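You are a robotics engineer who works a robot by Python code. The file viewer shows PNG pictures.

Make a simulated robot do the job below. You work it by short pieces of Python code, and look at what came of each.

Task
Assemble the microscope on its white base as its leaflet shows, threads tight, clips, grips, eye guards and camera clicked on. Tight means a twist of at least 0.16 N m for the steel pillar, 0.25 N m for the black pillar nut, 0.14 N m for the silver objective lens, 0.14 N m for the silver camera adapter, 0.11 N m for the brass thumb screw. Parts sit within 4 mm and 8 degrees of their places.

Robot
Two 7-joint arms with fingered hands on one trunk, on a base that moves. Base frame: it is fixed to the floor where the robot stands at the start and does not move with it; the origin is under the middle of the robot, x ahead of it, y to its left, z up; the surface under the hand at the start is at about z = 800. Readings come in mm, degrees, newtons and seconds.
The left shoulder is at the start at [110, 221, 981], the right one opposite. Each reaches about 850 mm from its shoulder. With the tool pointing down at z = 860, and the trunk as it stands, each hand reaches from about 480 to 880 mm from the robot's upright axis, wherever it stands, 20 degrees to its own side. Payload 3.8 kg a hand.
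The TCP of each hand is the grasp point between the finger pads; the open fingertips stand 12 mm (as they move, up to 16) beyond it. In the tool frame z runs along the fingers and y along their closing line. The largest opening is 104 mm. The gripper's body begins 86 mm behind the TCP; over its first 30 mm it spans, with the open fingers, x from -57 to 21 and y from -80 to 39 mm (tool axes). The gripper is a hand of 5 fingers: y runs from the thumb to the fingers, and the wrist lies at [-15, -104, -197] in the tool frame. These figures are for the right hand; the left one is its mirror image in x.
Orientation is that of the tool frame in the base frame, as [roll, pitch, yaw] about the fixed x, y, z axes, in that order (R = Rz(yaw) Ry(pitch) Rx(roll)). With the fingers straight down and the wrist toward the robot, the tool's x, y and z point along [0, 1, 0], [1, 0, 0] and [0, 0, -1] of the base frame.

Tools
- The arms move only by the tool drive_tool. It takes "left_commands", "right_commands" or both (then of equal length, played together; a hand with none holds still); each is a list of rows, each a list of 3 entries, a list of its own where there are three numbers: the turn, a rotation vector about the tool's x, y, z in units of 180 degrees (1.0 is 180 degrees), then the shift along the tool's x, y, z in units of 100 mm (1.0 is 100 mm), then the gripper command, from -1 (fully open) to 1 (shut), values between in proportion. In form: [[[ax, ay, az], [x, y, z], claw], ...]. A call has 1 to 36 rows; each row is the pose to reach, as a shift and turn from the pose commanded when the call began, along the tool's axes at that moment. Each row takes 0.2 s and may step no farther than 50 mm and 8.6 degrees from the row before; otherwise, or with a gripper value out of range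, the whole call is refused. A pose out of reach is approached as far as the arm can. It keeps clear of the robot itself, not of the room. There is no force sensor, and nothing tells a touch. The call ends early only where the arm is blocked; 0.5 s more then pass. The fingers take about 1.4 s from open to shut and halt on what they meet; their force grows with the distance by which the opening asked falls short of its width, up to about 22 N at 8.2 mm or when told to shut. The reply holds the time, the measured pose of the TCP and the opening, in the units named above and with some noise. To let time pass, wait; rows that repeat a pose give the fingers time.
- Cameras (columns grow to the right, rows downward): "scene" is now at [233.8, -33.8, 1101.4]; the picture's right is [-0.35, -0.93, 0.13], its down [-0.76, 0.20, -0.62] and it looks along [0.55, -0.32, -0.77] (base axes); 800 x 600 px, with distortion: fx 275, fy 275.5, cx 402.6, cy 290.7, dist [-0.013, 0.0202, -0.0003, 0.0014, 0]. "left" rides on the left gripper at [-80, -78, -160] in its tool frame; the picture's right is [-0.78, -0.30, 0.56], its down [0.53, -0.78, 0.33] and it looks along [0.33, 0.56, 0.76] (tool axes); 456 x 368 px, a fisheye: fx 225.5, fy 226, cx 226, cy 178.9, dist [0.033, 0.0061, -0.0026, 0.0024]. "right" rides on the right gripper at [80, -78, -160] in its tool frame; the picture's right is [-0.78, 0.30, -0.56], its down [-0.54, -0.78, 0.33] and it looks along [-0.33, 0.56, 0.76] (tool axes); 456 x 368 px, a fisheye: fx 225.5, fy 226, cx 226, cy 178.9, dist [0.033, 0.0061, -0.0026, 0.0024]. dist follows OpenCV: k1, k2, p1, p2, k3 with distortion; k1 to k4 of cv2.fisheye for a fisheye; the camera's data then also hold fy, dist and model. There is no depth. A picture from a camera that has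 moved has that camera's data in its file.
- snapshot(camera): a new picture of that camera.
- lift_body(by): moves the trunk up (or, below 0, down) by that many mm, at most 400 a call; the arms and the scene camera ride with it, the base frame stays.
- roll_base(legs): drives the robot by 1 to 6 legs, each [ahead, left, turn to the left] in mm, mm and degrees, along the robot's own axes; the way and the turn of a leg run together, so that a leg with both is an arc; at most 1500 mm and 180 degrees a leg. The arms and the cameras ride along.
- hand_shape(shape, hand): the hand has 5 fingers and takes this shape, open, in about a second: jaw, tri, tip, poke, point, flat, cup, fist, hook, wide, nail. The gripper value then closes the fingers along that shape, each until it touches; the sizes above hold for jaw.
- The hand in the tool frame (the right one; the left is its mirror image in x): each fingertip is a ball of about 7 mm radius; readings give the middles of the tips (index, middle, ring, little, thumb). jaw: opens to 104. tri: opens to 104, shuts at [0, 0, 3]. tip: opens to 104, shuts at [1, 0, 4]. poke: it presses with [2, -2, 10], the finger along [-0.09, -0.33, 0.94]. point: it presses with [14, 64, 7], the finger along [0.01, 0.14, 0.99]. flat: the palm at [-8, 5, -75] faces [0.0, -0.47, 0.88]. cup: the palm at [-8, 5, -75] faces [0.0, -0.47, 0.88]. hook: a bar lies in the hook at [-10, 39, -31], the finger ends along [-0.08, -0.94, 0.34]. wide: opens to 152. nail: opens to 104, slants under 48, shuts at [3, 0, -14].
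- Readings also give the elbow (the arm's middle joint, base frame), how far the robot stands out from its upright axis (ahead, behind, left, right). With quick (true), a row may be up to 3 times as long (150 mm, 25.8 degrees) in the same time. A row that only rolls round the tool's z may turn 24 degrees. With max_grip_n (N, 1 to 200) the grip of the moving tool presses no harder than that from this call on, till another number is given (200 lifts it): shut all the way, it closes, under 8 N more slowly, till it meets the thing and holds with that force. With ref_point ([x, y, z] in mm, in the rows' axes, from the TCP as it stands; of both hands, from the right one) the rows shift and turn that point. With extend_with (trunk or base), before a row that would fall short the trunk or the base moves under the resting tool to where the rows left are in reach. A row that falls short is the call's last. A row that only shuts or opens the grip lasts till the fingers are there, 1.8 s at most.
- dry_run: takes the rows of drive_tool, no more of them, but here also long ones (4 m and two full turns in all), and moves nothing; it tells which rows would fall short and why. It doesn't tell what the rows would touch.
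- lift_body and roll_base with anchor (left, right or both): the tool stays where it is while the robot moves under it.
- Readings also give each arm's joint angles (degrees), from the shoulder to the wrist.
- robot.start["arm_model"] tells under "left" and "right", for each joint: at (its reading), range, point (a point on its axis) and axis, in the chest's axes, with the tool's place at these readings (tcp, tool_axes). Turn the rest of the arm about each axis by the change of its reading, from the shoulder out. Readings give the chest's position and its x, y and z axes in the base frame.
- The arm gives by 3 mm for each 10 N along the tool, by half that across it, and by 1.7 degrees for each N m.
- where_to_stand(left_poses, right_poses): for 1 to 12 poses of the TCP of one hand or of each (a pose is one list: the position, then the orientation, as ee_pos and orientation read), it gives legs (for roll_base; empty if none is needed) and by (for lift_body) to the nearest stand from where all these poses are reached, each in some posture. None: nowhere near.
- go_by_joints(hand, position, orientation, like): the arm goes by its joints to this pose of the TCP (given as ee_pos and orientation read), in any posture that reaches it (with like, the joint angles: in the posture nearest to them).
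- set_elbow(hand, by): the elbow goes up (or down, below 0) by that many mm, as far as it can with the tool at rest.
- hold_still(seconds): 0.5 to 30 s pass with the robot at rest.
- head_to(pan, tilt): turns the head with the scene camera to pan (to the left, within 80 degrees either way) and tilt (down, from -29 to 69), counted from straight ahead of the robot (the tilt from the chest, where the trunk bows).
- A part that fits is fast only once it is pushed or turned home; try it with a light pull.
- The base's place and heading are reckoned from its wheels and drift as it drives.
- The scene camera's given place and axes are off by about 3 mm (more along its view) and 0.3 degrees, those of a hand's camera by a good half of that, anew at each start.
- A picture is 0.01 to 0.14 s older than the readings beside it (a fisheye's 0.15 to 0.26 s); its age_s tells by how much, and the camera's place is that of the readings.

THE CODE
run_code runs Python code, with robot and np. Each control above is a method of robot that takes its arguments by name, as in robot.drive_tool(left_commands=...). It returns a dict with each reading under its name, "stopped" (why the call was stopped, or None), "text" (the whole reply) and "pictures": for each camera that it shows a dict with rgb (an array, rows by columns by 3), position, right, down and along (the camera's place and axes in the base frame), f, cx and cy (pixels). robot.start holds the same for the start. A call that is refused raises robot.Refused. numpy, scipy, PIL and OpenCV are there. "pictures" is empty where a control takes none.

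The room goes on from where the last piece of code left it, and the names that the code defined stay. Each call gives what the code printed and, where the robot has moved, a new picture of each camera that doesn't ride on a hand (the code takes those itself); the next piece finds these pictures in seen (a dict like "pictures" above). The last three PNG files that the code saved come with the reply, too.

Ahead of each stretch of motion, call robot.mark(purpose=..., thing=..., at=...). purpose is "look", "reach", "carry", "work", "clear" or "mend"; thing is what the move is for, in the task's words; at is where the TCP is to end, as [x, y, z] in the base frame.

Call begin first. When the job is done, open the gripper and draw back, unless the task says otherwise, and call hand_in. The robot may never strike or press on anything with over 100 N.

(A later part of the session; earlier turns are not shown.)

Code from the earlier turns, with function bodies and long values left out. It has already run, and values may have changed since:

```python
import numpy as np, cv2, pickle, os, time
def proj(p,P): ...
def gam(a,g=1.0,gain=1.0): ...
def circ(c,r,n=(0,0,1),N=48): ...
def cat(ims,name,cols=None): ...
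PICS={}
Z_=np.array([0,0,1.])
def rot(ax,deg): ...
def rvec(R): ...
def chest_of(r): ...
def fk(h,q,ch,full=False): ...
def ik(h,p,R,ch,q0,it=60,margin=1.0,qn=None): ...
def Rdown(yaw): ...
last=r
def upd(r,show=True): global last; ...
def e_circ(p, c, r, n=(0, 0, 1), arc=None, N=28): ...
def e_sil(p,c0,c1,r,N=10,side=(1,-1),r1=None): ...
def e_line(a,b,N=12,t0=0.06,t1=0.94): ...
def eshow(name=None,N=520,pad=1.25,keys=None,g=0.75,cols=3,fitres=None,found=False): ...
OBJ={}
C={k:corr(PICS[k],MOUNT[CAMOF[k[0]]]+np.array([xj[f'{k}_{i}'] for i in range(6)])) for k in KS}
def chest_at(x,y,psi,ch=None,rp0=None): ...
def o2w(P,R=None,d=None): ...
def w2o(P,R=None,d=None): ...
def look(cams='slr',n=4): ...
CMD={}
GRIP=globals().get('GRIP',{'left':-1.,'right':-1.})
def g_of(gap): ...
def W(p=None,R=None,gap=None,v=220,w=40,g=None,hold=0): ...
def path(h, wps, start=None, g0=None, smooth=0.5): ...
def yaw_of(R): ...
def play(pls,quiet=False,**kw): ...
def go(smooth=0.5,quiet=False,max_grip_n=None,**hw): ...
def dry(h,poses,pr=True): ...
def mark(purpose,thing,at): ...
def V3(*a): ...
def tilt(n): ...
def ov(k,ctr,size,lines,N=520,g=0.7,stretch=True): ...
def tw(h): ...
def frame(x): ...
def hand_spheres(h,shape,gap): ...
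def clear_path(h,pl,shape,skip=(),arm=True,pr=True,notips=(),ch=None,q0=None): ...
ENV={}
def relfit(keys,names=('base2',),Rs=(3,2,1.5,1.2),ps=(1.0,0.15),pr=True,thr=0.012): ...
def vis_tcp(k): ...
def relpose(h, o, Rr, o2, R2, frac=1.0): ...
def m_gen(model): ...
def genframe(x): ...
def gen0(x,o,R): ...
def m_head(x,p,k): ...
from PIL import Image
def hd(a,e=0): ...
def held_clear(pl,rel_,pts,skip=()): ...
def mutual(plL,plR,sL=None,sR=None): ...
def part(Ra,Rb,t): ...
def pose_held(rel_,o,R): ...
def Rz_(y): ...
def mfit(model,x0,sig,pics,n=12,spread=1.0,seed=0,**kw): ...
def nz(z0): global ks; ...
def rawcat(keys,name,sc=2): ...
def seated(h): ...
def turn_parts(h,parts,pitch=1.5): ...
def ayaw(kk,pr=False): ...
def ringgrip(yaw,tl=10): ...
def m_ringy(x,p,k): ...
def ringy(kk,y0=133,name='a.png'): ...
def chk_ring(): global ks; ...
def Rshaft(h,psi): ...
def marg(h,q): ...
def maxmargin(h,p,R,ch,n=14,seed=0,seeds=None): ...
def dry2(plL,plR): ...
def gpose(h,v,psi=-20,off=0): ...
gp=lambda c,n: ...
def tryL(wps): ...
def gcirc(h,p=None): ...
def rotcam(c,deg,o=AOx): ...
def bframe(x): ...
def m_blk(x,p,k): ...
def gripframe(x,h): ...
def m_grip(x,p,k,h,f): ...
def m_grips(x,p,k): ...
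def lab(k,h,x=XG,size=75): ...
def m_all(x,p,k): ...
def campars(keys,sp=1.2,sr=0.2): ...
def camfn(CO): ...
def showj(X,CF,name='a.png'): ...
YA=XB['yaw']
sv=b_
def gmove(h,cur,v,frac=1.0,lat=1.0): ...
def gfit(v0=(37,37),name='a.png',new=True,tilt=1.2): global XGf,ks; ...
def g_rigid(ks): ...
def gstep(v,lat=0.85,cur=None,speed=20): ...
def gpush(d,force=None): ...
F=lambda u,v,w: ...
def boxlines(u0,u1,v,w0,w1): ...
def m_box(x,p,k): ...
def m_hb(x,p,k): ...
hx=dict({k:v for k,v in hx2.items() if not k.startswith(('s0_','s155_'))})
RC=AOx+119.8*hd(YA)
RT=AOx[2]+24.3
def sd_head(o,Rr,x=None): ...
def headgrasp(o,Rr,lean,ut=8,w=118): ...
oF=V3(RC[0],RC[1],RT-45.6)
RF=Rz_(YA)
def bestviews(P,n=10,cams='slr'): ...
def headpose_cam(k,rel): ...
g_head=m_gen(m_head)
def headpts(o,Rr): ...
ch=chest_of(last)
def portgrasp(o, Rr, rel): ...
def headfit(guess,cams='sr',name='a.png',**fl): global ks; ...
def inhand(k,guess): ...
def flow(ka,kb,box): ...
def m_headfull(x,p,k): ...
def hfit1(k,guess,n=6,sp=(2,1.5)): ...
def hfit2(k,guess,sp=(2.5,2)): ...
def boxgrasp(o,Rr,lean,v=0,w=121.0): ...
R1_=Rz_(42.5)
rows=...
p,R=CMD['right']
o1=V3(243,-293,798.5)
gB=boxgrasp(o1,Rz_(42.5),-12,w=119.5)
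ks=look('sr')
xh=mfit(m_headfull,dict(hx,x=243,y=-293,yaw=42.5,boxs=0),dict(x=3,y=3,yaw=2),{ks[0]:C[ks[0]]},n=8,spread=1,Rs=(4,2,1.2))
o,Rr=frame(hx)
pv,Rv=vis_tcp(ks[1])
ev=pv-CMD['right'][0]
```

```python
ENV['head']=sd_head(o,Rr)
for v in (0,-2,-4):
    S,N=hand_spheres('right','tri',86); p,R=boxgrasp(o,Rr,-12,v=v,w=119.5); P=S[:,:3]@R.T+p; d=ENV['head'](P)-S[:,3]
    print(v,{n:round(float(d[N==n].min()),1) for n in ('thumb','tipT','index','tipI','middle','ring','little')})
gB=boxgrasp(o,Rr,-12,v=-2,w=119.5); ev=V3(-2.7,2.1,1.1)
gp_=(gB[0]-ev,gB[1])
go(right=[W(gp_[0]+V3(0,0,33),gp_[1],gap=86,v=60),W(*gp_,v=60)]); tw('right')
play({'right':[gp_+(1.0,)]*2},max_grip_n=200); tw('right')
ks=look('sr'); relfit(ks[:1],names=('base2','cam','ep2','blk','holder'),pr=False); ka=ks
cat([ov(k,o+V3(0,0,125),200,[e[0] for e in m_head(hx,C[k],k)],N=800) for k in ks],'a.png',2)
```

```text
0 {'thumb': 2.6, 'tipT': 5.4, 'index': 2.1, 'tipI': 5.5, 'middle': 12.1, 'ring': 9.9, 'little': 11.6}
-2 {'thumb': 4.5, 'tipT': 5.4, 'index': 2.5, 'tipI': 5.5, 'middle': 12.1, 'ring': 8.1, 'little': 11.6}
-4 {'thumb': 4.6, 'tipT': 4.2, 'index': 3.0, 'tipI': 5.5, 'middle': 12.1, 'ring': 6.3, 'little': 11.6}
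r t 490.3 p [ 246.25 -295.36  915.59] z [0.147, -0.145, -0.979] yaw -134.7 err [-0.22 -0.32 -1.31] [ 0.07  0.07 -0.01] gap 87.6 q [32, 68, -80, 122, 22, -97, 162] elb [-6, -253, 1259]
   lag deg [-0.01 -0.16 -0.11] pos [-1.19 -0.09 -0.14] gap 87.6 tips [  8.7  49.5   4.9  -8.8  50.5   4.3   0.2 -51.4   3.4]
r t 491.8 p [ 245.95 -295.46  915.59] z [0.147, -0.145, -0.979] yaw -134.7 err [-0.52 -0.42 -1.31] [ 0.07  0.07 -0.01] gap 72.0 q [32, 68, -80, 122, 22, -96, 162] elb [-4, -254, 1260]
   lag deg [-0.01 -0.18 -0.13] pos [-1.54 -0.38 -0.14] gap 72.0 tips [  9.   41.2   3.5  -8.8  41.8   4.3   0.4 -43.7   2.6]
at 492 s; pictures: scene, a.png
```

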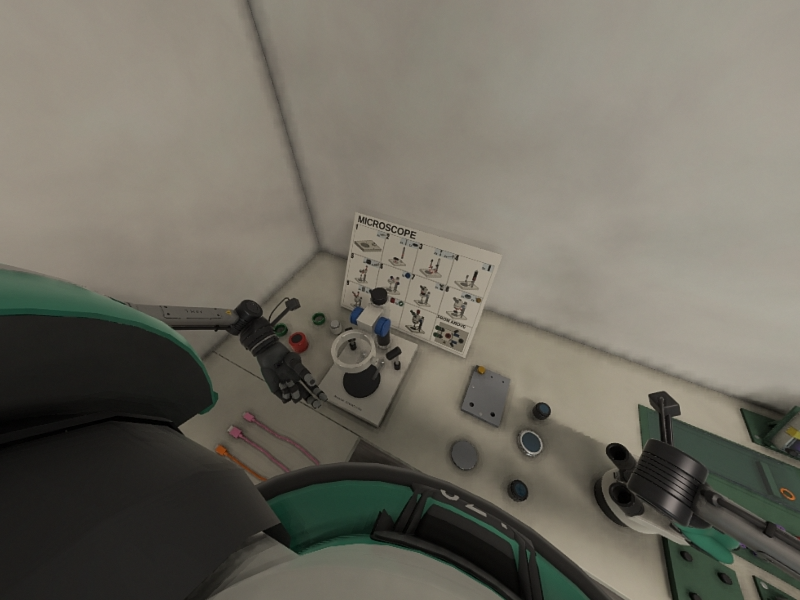

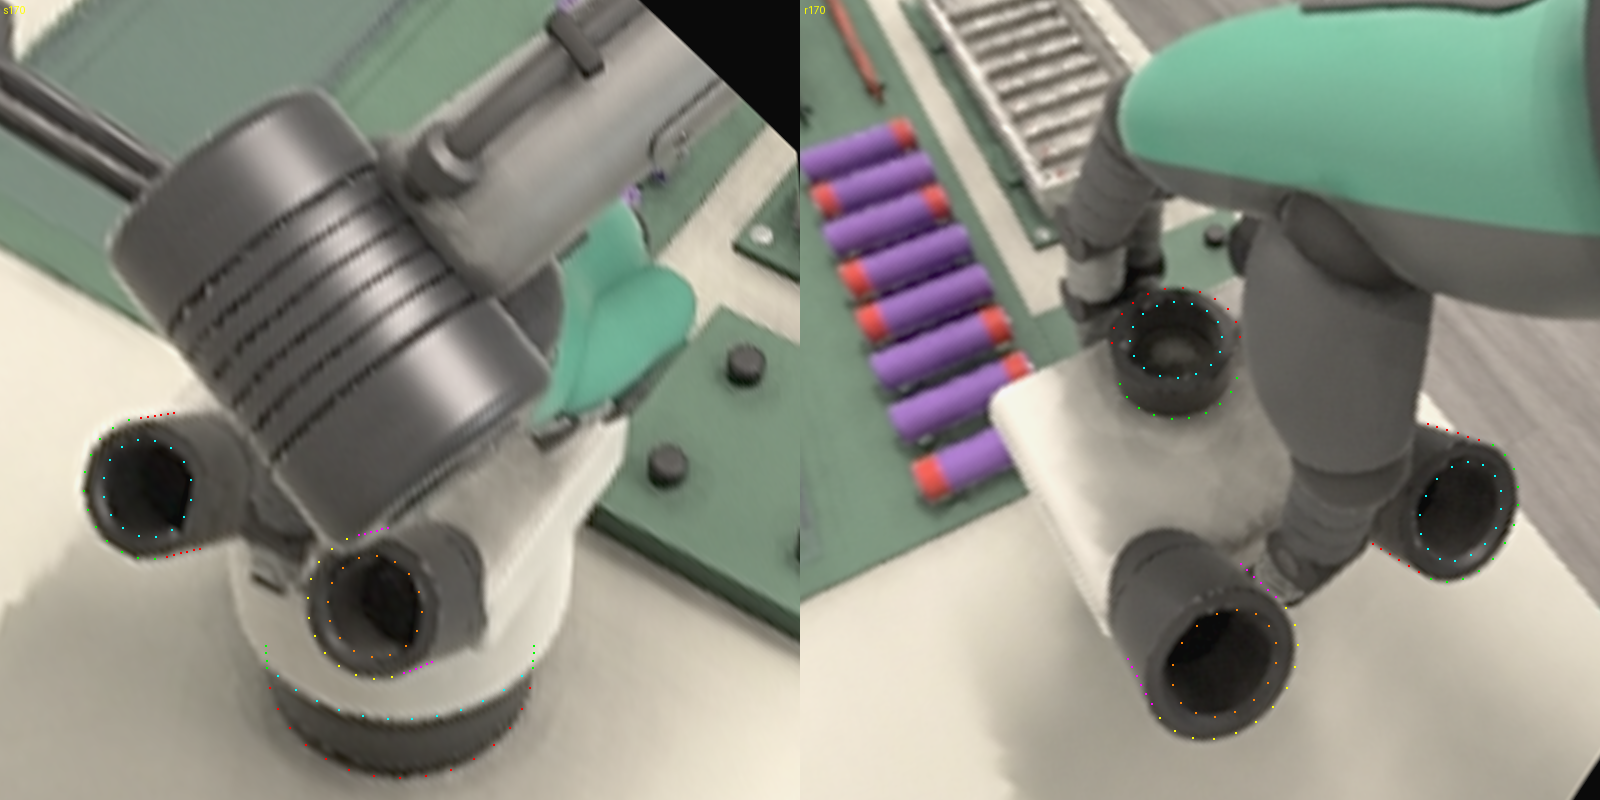

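```python
p,R=CMD['right']
play({'right':[(p+V3(0,0,z_),R,1.0) for z_ in (1.5,3,4.5,6,7.5,8,8,8,8)]}); tw('right')
kb=look('sr'); relfit(kb[:1],names=('base2','cam','ep2','blk','holder'),pr=False)
upd(robot.hold_still(seconds=2)); tw('right')
ks=look('sr'); relfit(ks[:1],names=('base2','cam','ep2','blk','holder'),pr=False)
for P in (V3(62,32,138),V3(62,-32,138),V3(-12,0,135)):
    u,v=proj(C[ka[1]],(o+Rr@P)[None])[0].astype(int); bx=(u-16,v-16,u+16,v+16); print(flow(ka[1],kb[1],bx),flow(kb[1],ks[1],bx))
def hfit3(k,guess):
    x=mfit(g_head,gen0(dict(hx),*guess),dict(dx=2,dy=2,dz=2,a=1.2,b=1.2,c=1.2),{kk:C[kk] for kk in k},n=8,spread=0.8,Rs=(4,3,2,1.2))
    oh,Rh=genframe(x); print(k,oh,{a:round(float(b),2) for a,b in tilt(Rh[:,2]).items()},round(np.degrees(np.arctan2(Rh[1,0],Rh[0,0])),2)); return oh,Rh
h7=hfit3(kb,(o+V3(0,0,4),Rr)); h8=hfit3(ks,h7); eshow('a.png',N=700)
```

```text
r t 493.7 p [ 245.26 -295.77  922.59] z [0.145, -0.144, -0.979] yaw -134.7 err [-1.21 -0.73 -2.31] [ 0.14  0.14 -0.01] gap 69.8 q [32, 68, -79, 123, 22, -97, 161] elb [-4, -251, 1263]
   lag deg [-0.01 -0.17 -0.16] pos [-1.19 -0.94 -2.17] gap 69.8 tips [  8.2  39.7   3.9  -9.2  41.    3.8   0.4 -42.7   2.7]
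   lag deg [-0.01 -0.16 -0.18] pos [-0.79 -1.26 -1.84] gap 69.8 tips [  9.5  39.9   3.9  -9.2  41.    3.8   0.4 -42.7   2.7]
[-0.19 -0.18] [-0.06 -0.03]
[1.48 0.51] [0.05 0.01]
[0.21 0.44] [0.1  0.01]
dx=1.30±0.16 dy=-3.09±0.19 dz=-0.26±0.13 a=-0.83±0.08 b=-0.54±0.08 c=0.16±0.07
   {'s171': (109, 115, 0.26), 'r171': (103, 118, 0.31)}
score (145, 233)
['s171', 'r171'] [ 240.34 -297.97  802.24] {'tx': -0.54, 'ty': 0.83} 45.47
dx=0.15±0.17 dy=0.09±0.19 dz=-0.04±0.13 a=0.08±0.08 b=0.07±0.08 c=-0.07±0.07
   {'s172': (114, 115, 0.21), 'r172': (106, 118, 0.32)}
score (145, 233)
['s172', 'r172'] [ 240.5  -297.88  802.2 ] {'tx': -0.47, 'ty': 0.75} 45.4
at 496 s; pictures: scene, a.png
```

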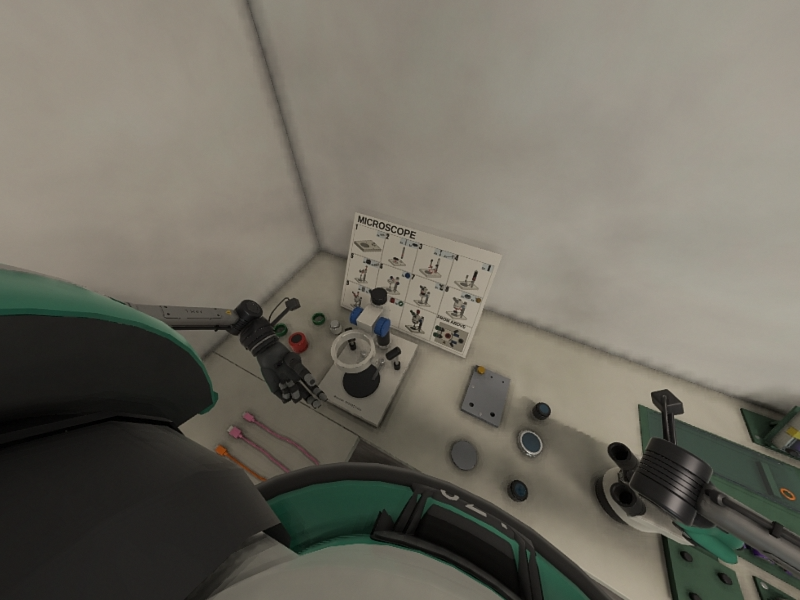

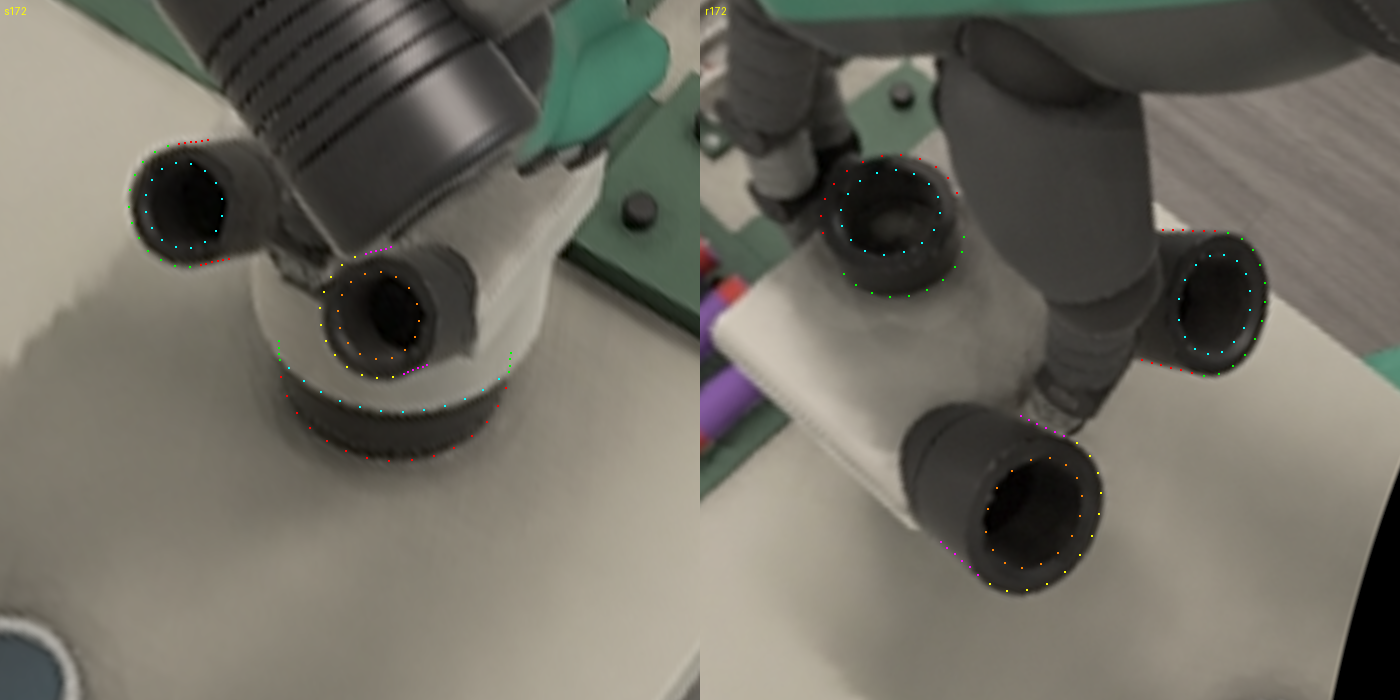

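```python
OBJ['head_']=OBJ.pop('head'); ENV.pop('head')
p,R=CMD['right']; HREL=(R.T@(h8[0]+V3(0,0,1.5)-p),R.T@h8[1]); kH=ks[1]; hH=h8
fH=pose_held(HREL,V3(RC[0],RC[1],RT+25),RF); print(fH[0],yaw_of(fH[1]))
w1=[W(p+V3(5,0,25),v=50),W(V3(330,-275,995),part(R,fH[1],0.2),v=110,w=25),W(V3(440,-170,1020),part(R,fH[1],0.5),v=120,w=25)]
w2=[W(V3(545,10,1140),part(R,fH[1],0.85),v=120,w=25),W(fH[0]+V3(-22,-6,17),fH[1],v=110,w=25),W(*fH,v=50,hold=0.3)]
pl1=path('right',w1,smooth=0.9); pl2=path('right',w2,start=pl1[-1][:2],smooth=0.9); plR=pl1+pl2
plc=[(p_,R_,g_of(72)) for p_,R_,g in plR]
clear_path('right',plc,'tri'); held_clear(plR[4:],HREL,headpts); mutual([CMD['left']+(GRIP['left'],)],plc); t=dry('right',plR+[(fH[0]-V3(0,0,72),fH[1])])
q=np.array(last['right_joint angles']); mm=[]
for p_,R_,g in plR: q,e=ik('right',*w2o(p_,R_),chest_of(last),q,it=40,margin=0); mm.append(round(marg('right',q)))
print(mm)
def creep(k):
    for P in (V3(62,32,138),V3(62,-32,138),V3(-12,0,135)):
        u,v=proj(C[kH],(hH[0]+hH[1]@P)[None])[0].astype(int); bx=(u-12,v-12,u+12,v+12); print(flow(kH,k,bx),end=' ')
    print()
if 'every row' in t:
    mark('carry','head',fH[0]); play({'right':pl1}); tw('right'); ks=look('r'); creep(ks[0])
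```

```text
[ 658.35  123.99 1122.91] -47.72081757102034
right clear [(100.5, 'nut', 'tipM', 42), (104.3, 'arm', 'tipM', 42), (113.0, 'gripR', 'tipM', 42), (113.7, 'desk', 'tipM', 0), (114.4, 'gripL', 'tipM', 42)] ik 0.1 rows 44
held [(11.0, 'arm', 38), (23.4, 'gripR', 38), (24.1, 'gripL', 39), (29.9, 'desk', 0)]
mutual (98.2, 36, (np.int64(96), np.int64(90)))
right dry: every row is in reach
[11, 11, 11, 12, 14, 14, 13, 12, 11, 10, 9, 8, 7, 7, 7, 6, 6, 6, 6, 6, 5, 3, 2, 0, 0, 0, 0, 0, 0, 0, 1, 2, 3, 5, 7, 9, 11, 11, 9, 8, 8, 8, 8, 8]
r t 499.7 p [ 437.49 -170.64 1019.59] z [0.201, -0.003, -0.98] yaw -91.0 err [-2.51 -0.64 -0.41] [ 0.07 -0.07  0.21] gap 70.1 q [49, 43, -84, 130, 17, -108, 130] elb [122, -260, 1222]
   lag deg [0.19 0.18 0.2 ] pos [-2.48 -0.39  0.51] gap 70.1 tips [  8.3  40.    3.9  -8.5  39.6   4.1  -0.3 -42.9   3.1]
[-0.88  1.5 ] [-0.32  0.58] [2.7  4.62]
at 500 s; pictures: scene
```

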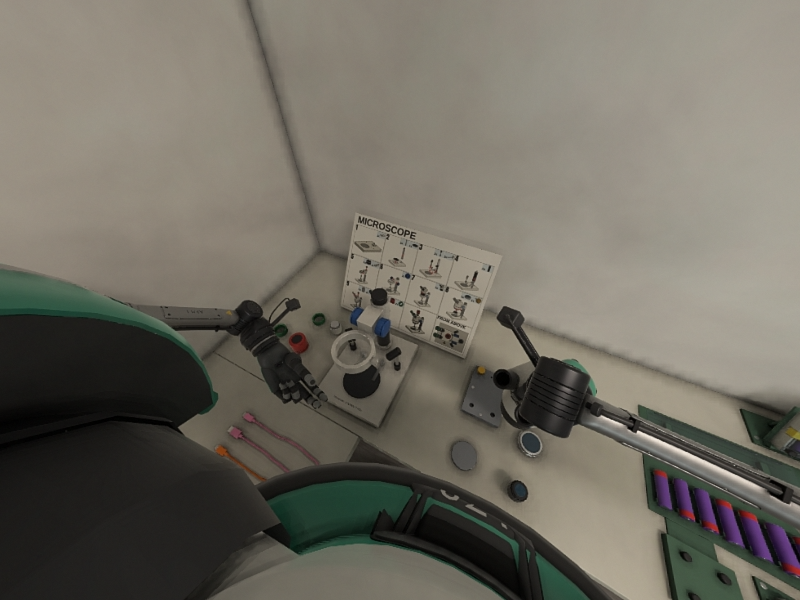

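```python
def crop(k,box,sc=3): 
    a=C[k]['rgb'][box[1]:box[3],box[0]:box[2]].astype(np.float32); return Image.fromarray(gam(a,0.7,1.2)).resize(((box[2]-box[0])*sc,(box[3]-box[1])*sc),Image.BICUBIC)
cat([crop(k,(90,120,330,360)) for k in (kH,ks[0])],'a.png',2)
p,R=CMD['right']; q0=np.array(last['right_joint angles']); ch=chest_of(last)
def evalpath(wps):
    pl=path('right',wps,smooth=0.9); q=q0.copy(); mm=[]
    for p_,R_,g in pl[::2]:
        r=maxmargin('right',p_,R_,ch,seeds=[q]); 
        if not r: mm.append(-1); continue
        mm.append(r[0][0]); q=np.array(r[0][1],float)
    print(mm,q); held_clear(pl,HREL,headpts); return pl
pl2=evalpath([W(V3(545,10,1140),part(R,fH[1],0.7),v=120,w=25),W(fH[0]+V3(-22,-6,17),fH[1],v=110,w=25),W(*fH,v=50,hold=0.3)])
pl3=evalpath([W(V3(520,-100,1060),part(R,fH[1],0.8),v=110,w=25),W(V3(570,40,1140),fH[1],v=120,w=25),W(fH[0]+V3(-25,-4,18),fH[1],v=110,w=25),W(*fH,v=50,hold=0.3)])
```

```text
[13, 12, 13, 11, 14, 17, 21, 22, 16, 10, 7, 6, 5] [  96.  -18. -103.   92.   58.  -84.  124.]
held [(11.0, 'arm', 24), (23.4, 'gripR', 24), (24.1, 'gripL', 25), (58.3, 'nut', 25)]
[13, 14, 14, 15, 15, 16, 18, 19, 23, 18, 12, 8, 7, 6] [ 89. -17. -99.  93.  51. -89. 121.]
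held [(11.0, 'arm', 26), (23.4, 'gripR', 26), (24.1, 'gripL', 27), (58.3, 'nut', 27)]
at 500 s; pictures: a.png
```

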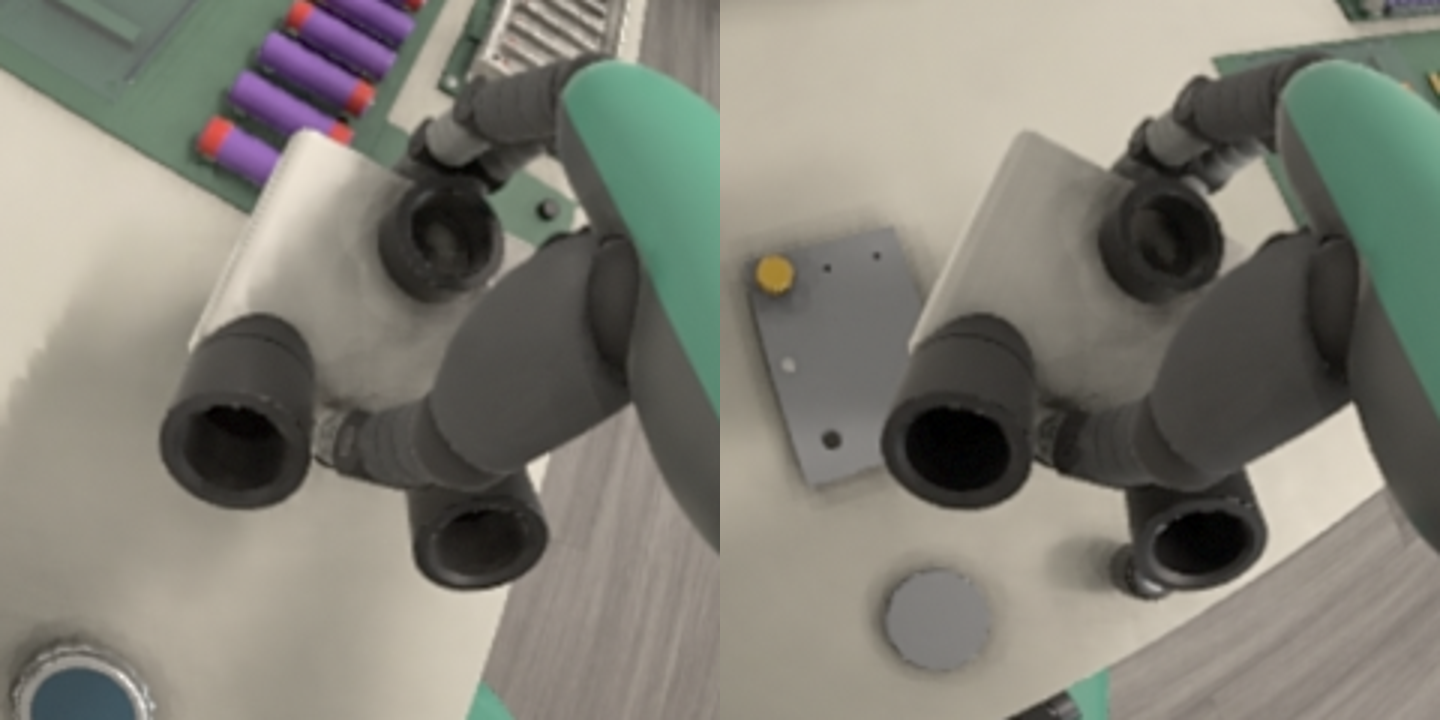

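```python
plc=[(p_,R_,g_of(72)) for p_,R_,g in pl3]
clear_path('right',plc,'tri'); mutual([CMD['left']+(GRIP['left'],)],plc); t=dry('right',pl3+[(fH[0]-V3(0,0,72),fH[1])])
if 'every row' in t:
    play({'right':pl3}); tw('right')
    ks=look('slr'); relfit(ks[:1],names=('base2','cam','ep2','holder','sleeve')); 
    oh=CMD['right'][0]+CMD['right'][1]@HREL[0]
    L=[circ(oh,38),circ(oh+V3(0,0,45.6),46),circ(V3(RC[0],RC[1],RT),47.1),circ(V3(RC[0],RC[1],RT),38.2)]
    cat([ov(k,V3(RC[0],RC[1],1010),230,L,N=660) for k in ks],'a.png',3)
```

```text
right clear [(100.5, 'nut', 'tipM', 26), (104.3, 'arm', 'tipM', 26), (113.0, 'gripR', 'tipM', 26), (114.4, 'gripL', 'tipM', 26), (114.8, 'pillar', 'tipM', 26)] ik 0.1 rows 28
mutual (98.2, 20, (np.int64(96), np.int64(90)))
right dry: every row is in reach
r t 506.0 p [ 656.33  124.03 1123.49] z [0.139, 0.133, -0.981] yaw -47.6 err [-2.02  0.04  0.59] [0.04 0.09 0.08] gap 70.0 q [75, -15, -91, 93, 38, -98, 112] elb [382, -117, 1303]
   lag deg [0.07 0.21 0.08] pos [-1.4   0.    1.09] gap 70.0 tips [  8.8  40.    4.   -8.6  39.7   5.3   0.3 -43.    2.6]
s174 [-0.72  0.28  0.59  0.05  0.04  0.05] n 222 / 297 med 0.17
at 506 s; pictures: scene, a.png
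```

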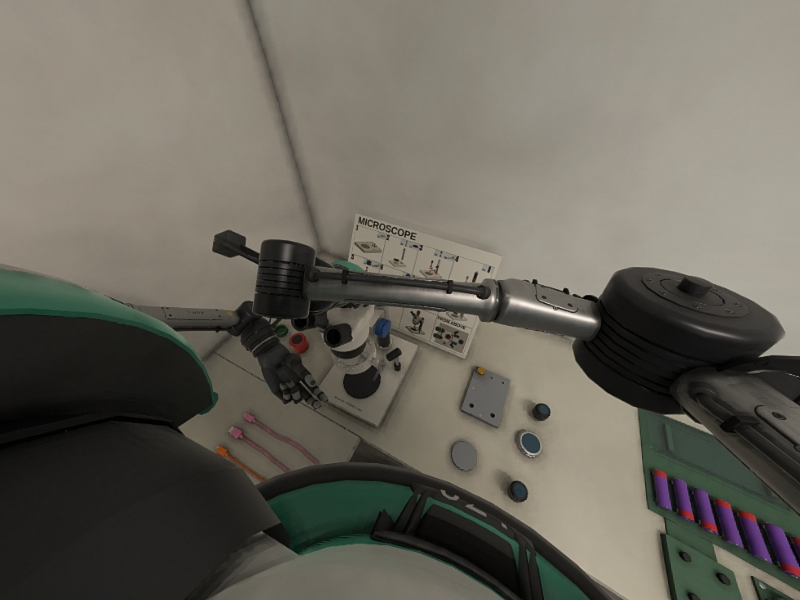

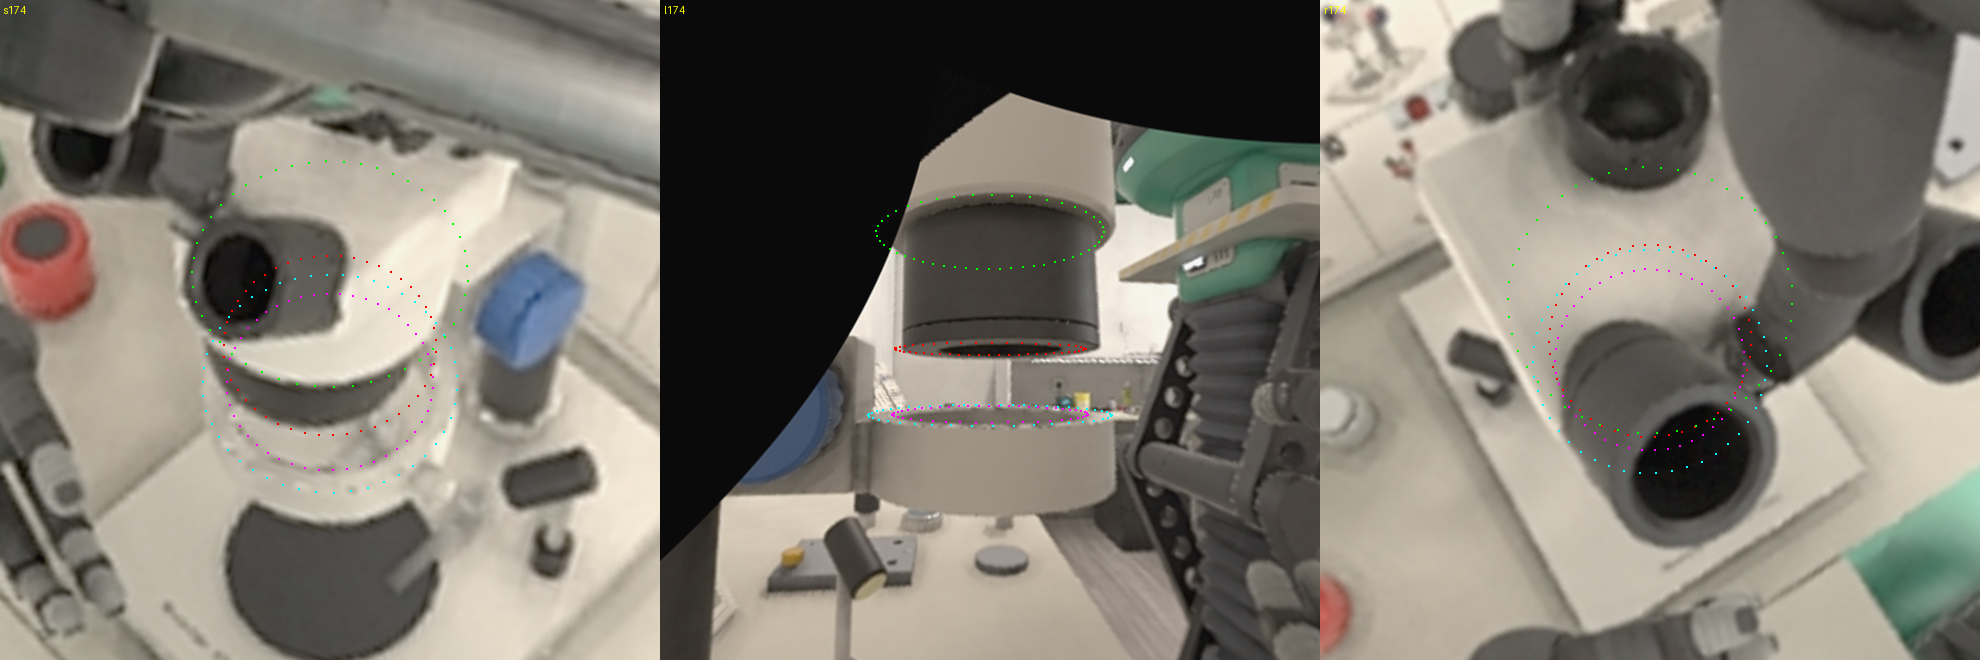

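```python
def m_ring(x,p,k):
    c=V3(x['x'],x['y'],x['z']); n=V3(0,0,1); Ro,Ri,H=x['Ro'],x['Ri'],x['H']
    if k[0]=='l':
        return [e_sil(p,c+n*3,c+n*(H-3),Ro,N=6,side=(1,)),e_circ(p,c,Ro,n,arc=(-55,70),N=36),e_circ(p,c+n*H,Ro,n,arc=(-55,70),N=30),
                e_line(c-hd(YA)*52+sv*19.7+n*1,c-hd(YA)*70+sv*19.7+n*1,4),e_line(c-hd(YA)*48.8+sv*19.7+n*30,c-hd(YA)*48.8+sv*19.7+n*50,4)][:3]
    return [e_circ(p,c,Ro,n,arc=(-60,35),N=36),e_circ(p,c+n*H,Ro,n,arc=(-80,30),N=30)]
XR=dict(x=RC[0],y=RC[1],z=RC[2],Ro=47.1,Ri=38.3,H=24.3)
OBJ['ring']=(m_ring,XR,None,None)
def m_nose(x,p,k):
    o_,R_=frame(x); n=R_[:,2]; F=lambda u,v,w:o_+R_@V3(u,v,w); lo=x.get('lo',0)
    if k[0]=='l':
        E=[e_sil(p,F(0,0,lo+2),F(0,0,36),x['nr'],N=8),e_circ(p,F(0,0,x['nh']),x['br'],n,arc=(-50,70),N=24),e_sil(p,F(0,0,52),F(0,0,75),x['br'],N=5,side=(1,))]
        if lo==0: E+=[e_circ(p,o_,x['nr']-0.5,n,arc=(110,250),N=24)]
        return E
    d=R_@V3(.7071,0,.7071); c=F(x['tu'],x['tv'],x['tz'])
    E=[e_circ(p,F(0,0,x['nh']),x['br'],n,arc=(-55,50),N=30),e_circ(p,c,x['ti'],d,N=16),e_sil(p,c-d*3,c-d*22,x['tr'],N=5)]
    if lo==0: E+=[e_circ(p,o_,x['nr']-0.3,n,arc=(-60,55),N=30)]
    return E
g_nose=m_gen(m_nose)
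def nosefit(guess,new=True,lo=0,name='a.png',sp=2.5):
    global ks
    if new: ks=look('slr')
    relfit(ks[:1],names=('base2','ep2','holder','sleeve','ring'),ps=(1.2,0.2)); relfit(ks[1:2],names=('ring','lampR','holder','sleeve'),ps=(1.5,0.3))
    x=mfit(g_nose,gen0(dict(hx,lo=lo),*guess),dict(dx=sp,dy=sp,dz=1.5,a=1,b=1,c=1),{k:C[k] for k in ks[:2]},n=8,spread=0.9,Rs=(4,3,2,1.2))
    oh,Rh=genframe(x); print('nose-ring',oh-V3(RC[0],RC[1],RT),{a:round(float(b),2) for a,b in tilt(Rh[:,2]).items()},round(np.degrees(np.arctan2(Rh[1,0],Rh[0,0])),2))
    cat([ov(k,V3(RC[0],RC[1],oh[2]+20),190,[e[0] for e in g_nose(x,C[k],k)+m_ring(XR,C[k],k)],N=800) for k in ks[:2]],name,2)
    return oh,Rh
hN=nosefit((oh+V3(-1,3.5,0),RF),new=False)
```

```text
s174 [ 0.24  0.84 -0.04  0.09 -0.05  0.03] n 211 / 294 med 0.15
l174 [ 0.84 -0.03 -1.43 -0.18 -0.17  0.07] n 142 / 190 med 0.18
dx=3.40±0.14 dy=1.68±0.12 dz=-0.51±0.08 a=0.31±0.11 b=-0.99±0.06 c=3.01±0.25
   {'s174': (55, 56, 0.14), 'l174': (39, 45, 0.22)}
score (80, 101)
nose-ring [ 2.4   5.18 24.49] {'tx': -0.98, 'ty': -0.34} 135.37
at 506 s; pictures: a.png
```

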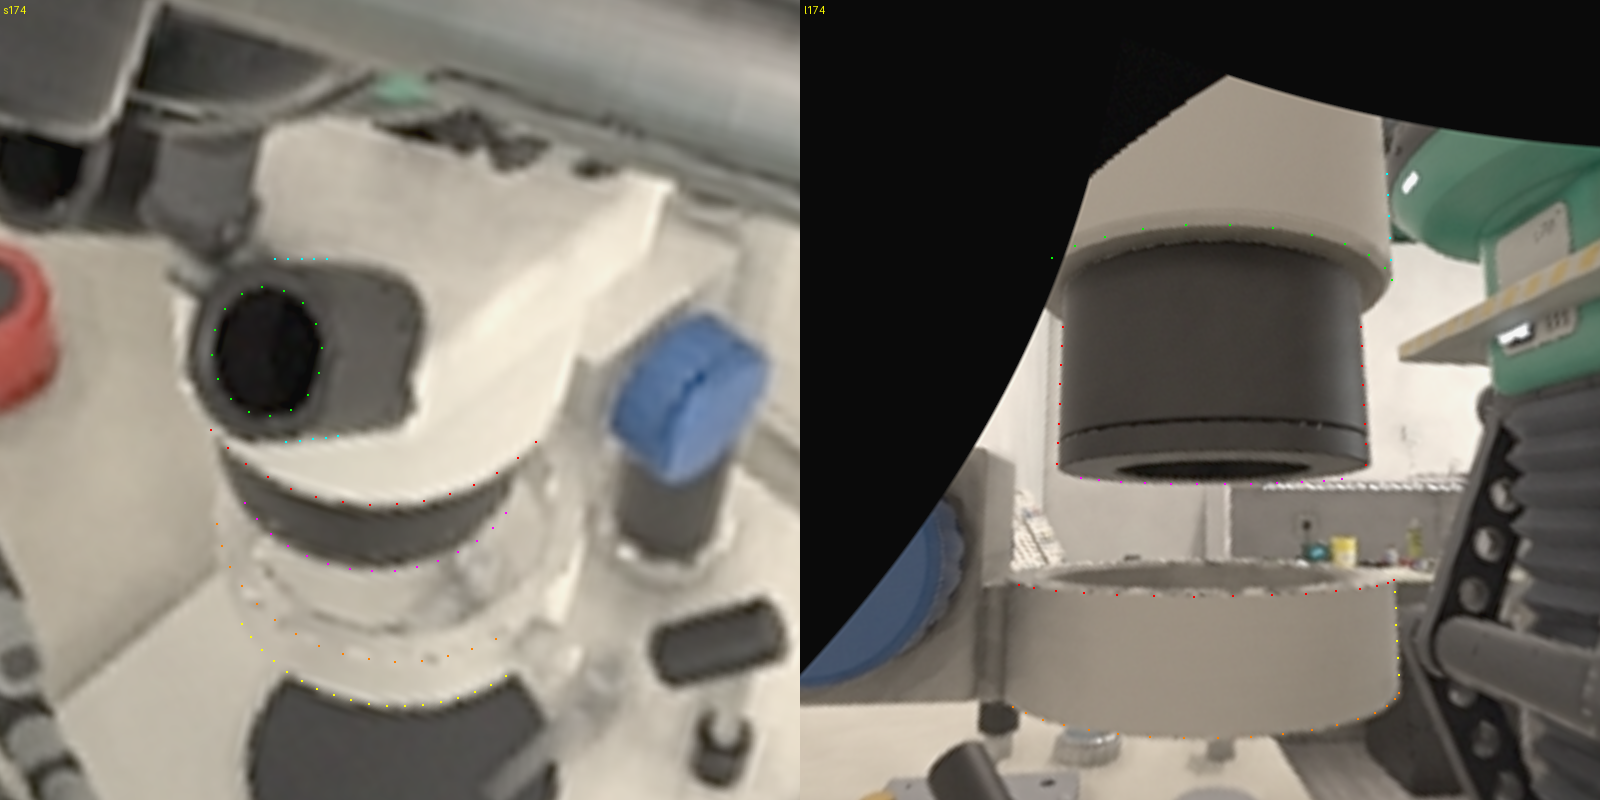

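```python
def m_nose3(x,p,k):
    if k[0]=='r': return m_head(x,p,k)
    return m_nose(x,p,k)
g_nose3=m_gen(m_nose3)
def nosefit(guess,new=True,lo=0,name='a.png',sp=2.0,n=5):
    global ks
    if new: ks=look('slr')
    relfit(ks[:1],names=('base2','ep2','holder','sleeve','ring'),ps=(1.2,0.2),pr=False); relfit(ks[1:2],names=('ring','lampR','holder','sleeve'),ps=(1.5,0.3),pr=False)
    cf=lambda x,k: dict(C[k],position=C[k]['position']+V3(x['cx'],x['cy'],x['cz'])) if k[0]=='r' else C[k]
    x=mfit(g_nose3,dict(gen0(dict(hx,lo=lo),*guess),cx=0,cy=0,cz=0),dict(dx=sp,dy=sp,dz=1.5,a=0.7,b=0.7,c=1,cx=1.2,cy=1.2,cz=1.2),{k:C[k] for k in ks},n=n,spread=0.6,Rs=(4,3,2,1.2),camf=cf)
    oh,Rh=genframe(x); print('nose-ring',oh-V3(RC[0],RC[1],RT),{a:round(float(b),2) for a,b in tilt(Rh[:,2]).items()},round(np.degrees(np.arctan2(Rh[1,0],Rh[0,0])),2))
    C['tmp']=cf(x,ks[2])
    cat([ov(k,V3(RC[0],RC[1],oh[2]+20),190,[e[0] for e in g_nose3(x,C[k],k)+m_ring(XR,C[k],k)],N=660) for k in ks[:2]]+[ov('tmp',oh+V3(0,0,130),190,[e[0] for e in g_nose3(x,C['tmp'],'r')],N=660)],name,3)
    return oh,Rh
hN=nosefit((hN[0],rot(Z_,-2)@hN[1]),new=False)
```

```text
dx=0.88±0.14 dy=1.35±0.10 dz=1.06±0.09 a=1.58±0.08 b=-0.86±0.07 c=-0.01±0.08 cx=1.90±0.14 cy=1.27±0.16 cz=-1.68±0.19
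   {'s174': (56, 56, 0.15), 'l174': (40, 45, 0.17), 'r174': (111, 118, 0.27)}
score (99, 219)
nose-ring [ 3.28  6.53 25.55] {'tx': -1.86, 'ty': -1.88} 133.35
at 506 s; pictures: a.png
```

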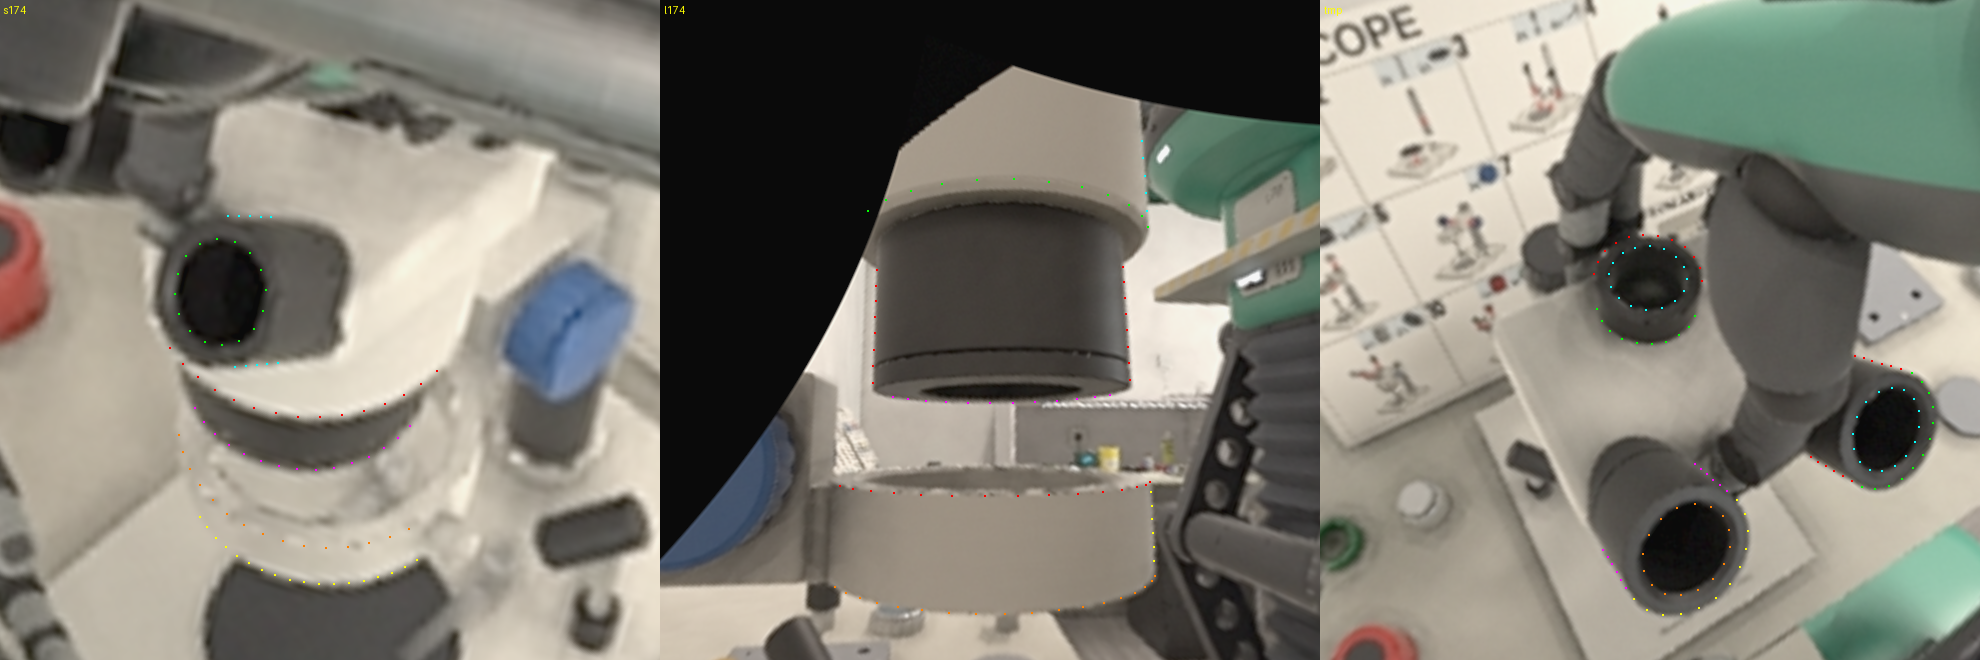

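```python
def m_nose(x,p,k):
    o_,R_=frame(x); n=R_[:,2]; F=lambda u,v,w:o_+R_@V3(u,v,w); lo=x.get('lo',0)
    if k[0]=='l':
        E=[e_sil(p,F(0,0,lo+2),F(0,0,x.get('hi',36)),x['nr'],N=10),e_circ(p,F(0,0,x['nj']),x['nr'],n,arc=(-55,60),N=24),e_sil(p,F(0,0,52),F(0,0,75),x['br'],N=5,side=(1,))]
        if lo==0: E+=[e_circ(p,o_,x['nr'],n,arc=(110,250),N=24),e_circ(p,o_,x['nr'],n,arc=(-60,60),N=24)]
        return E
    d=R_@V3(.7071,0,.7071); c=F(x['tu'],x['tv'],x['tz'])
    E=[e_circ(p,F(0,0,x['nh']),x['br'],n,arc=(-55,50),N=30),e_circ(p,c,x['ti'],d,N=16),e_sil(p,c-d*3,c-d*22,x['tr'],N=5)]
    if lo==0: E+=[e_circ(p,o_,x['nr']-0.3,n,arc=(-60,55),N=30)]
    return E
g_nose=m_gen(m_nose); hx['nj']=44.5
def nosefit(guess,new=True,lo=0,name='a.png',sp=1.5,n=6,nj=0):
    global ks,XN
    if new: ks=look('slr')
    relfit(ks[:1],names=('base2','ep2','holder','sleeve','ring'),ps=(1.2,0.2),pr=False); relfit(ks[1:2],names=('ring','lampR','holder','sleeve'),ps=(1.5,0.3),pr=False)
    x=mfit(g_nose,gen0(dict(hx,lo=lo),*guess),dict(dx=sp,dy=sp,dz=1.5,a=0.8,b=0.8,c=0.3,nj=nj),{k:C[k] for k in ks[:2]},n=n,spread=0.7,Rs=(3,2,1.2)); XN=x
    oh,Rh=genframe(x); print('nose-ring',oh-V3(RC[0],RC[1],RT),{a:round(float(b),2) for a,b in tilt(Rh[:,2]).items()},round(np.degrees(np.arctan2(Rh[1,0],Rh[0,0])),2))
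    cat([ov(k,V3(RC[0],RC[1],oh[2]+20),170,[e[0] for e in g_nose(x,C[k],k)+m_ring(XR,C[k],k)],N=800) for k in ks[:2]],name,2)
    return oh,Rh
hN=nosefit((V3(RC[0]+2.7,RC[1]+5.6,RT+25),rot(V3(1,0,0),0.8)@rot(V3(0,1,0),-1.2)@Rz_(133.35)),new=False,nj=1.5)
```

```text
nj=44.03±0.11 dx=0.46±0.15 dy=0.86±0.10 dz=0.34±0.06 a=0.91±0.09 b=-0.51±0.06 c=0.32±0.17
   {'s174': (56, 56, 0.12), 'l174': (59, 61, 0.19)}
score (105, 117)
nose-ring [ 3.16  6.46 25.34] {'tx': -1.7, 'ty': -1.72} 133.66
at 506 s; pictures: a.png
```

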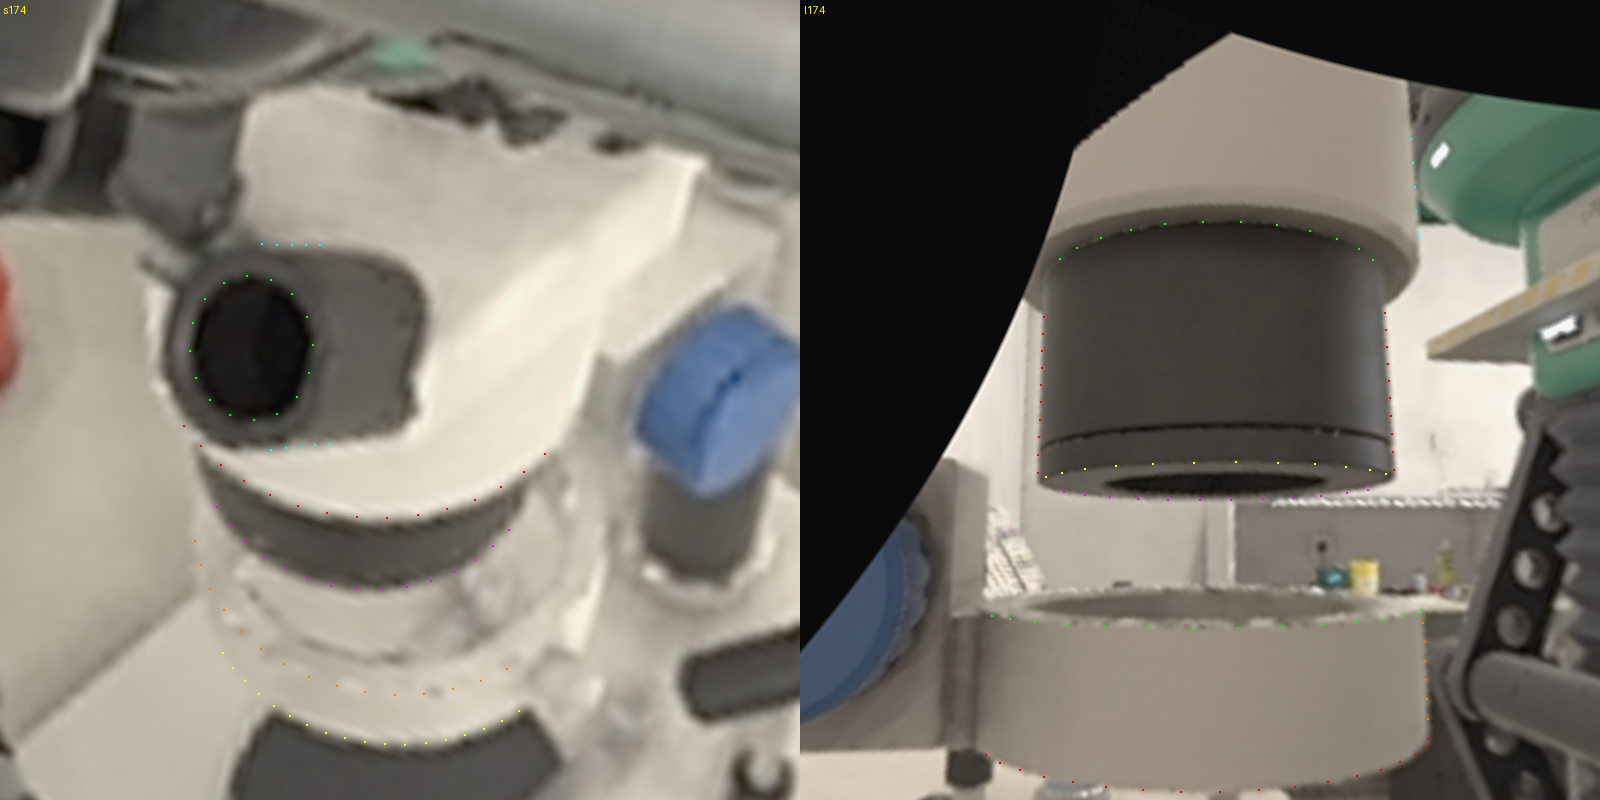

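```python
hx['nj']=44.03; RFh=Rz_(132.9)
def hmove(hN,z,lat=1.0,frac=1.0,v=30,hold=0.4):
    tg=V3(RC[0],RC[1],RT+z); tg[:2]=hN[0][:2]+(tg[:2]-hN[0][:2])*lat
    f=relpose('right',hN[0],hN[1],tg,RFh,frac); go(right=[W(*f,v=v,hold=hold)],smooth=0.4); tw('right'); return tg
tg=hmove(hN,6)
hN=nosefit((tg,RFh))
```

```text
r t 508.0 p [ 659.04  121.14 1103.79] z [0.116, 0.103, -0.988] yaw -48.5 err [ 0.22 -0.    0.23] [ 0.05 -0.18 -0.01] gap 69.6 q [74, -16, -93, 90, 37, -98, 112] elb [382, -108, 1300]
   lag deg [ 0.   -0.01 -0.04] pos [-0.55  1.11  0.99] gap 69.6 tips [  8.8  40.    4.   -8.6  39.7   5.3   0.3 -43.    2.6]
dx=1.41±0.13 dy=1.45±0.11 dz=0.96±0.07 a=0.63±0.10 b=-1.01±0.07 c=-1.30±0.19
   {'s175': (56, 56, 0.16), 'l175': (56, 61, 0.13)}
score (97, 117)
nose-ring [1.41 1.45 6.96] {'tx': -1.01, 'ty': -0.62} 131.6
at 508 s; pictures: scene, a.png
```

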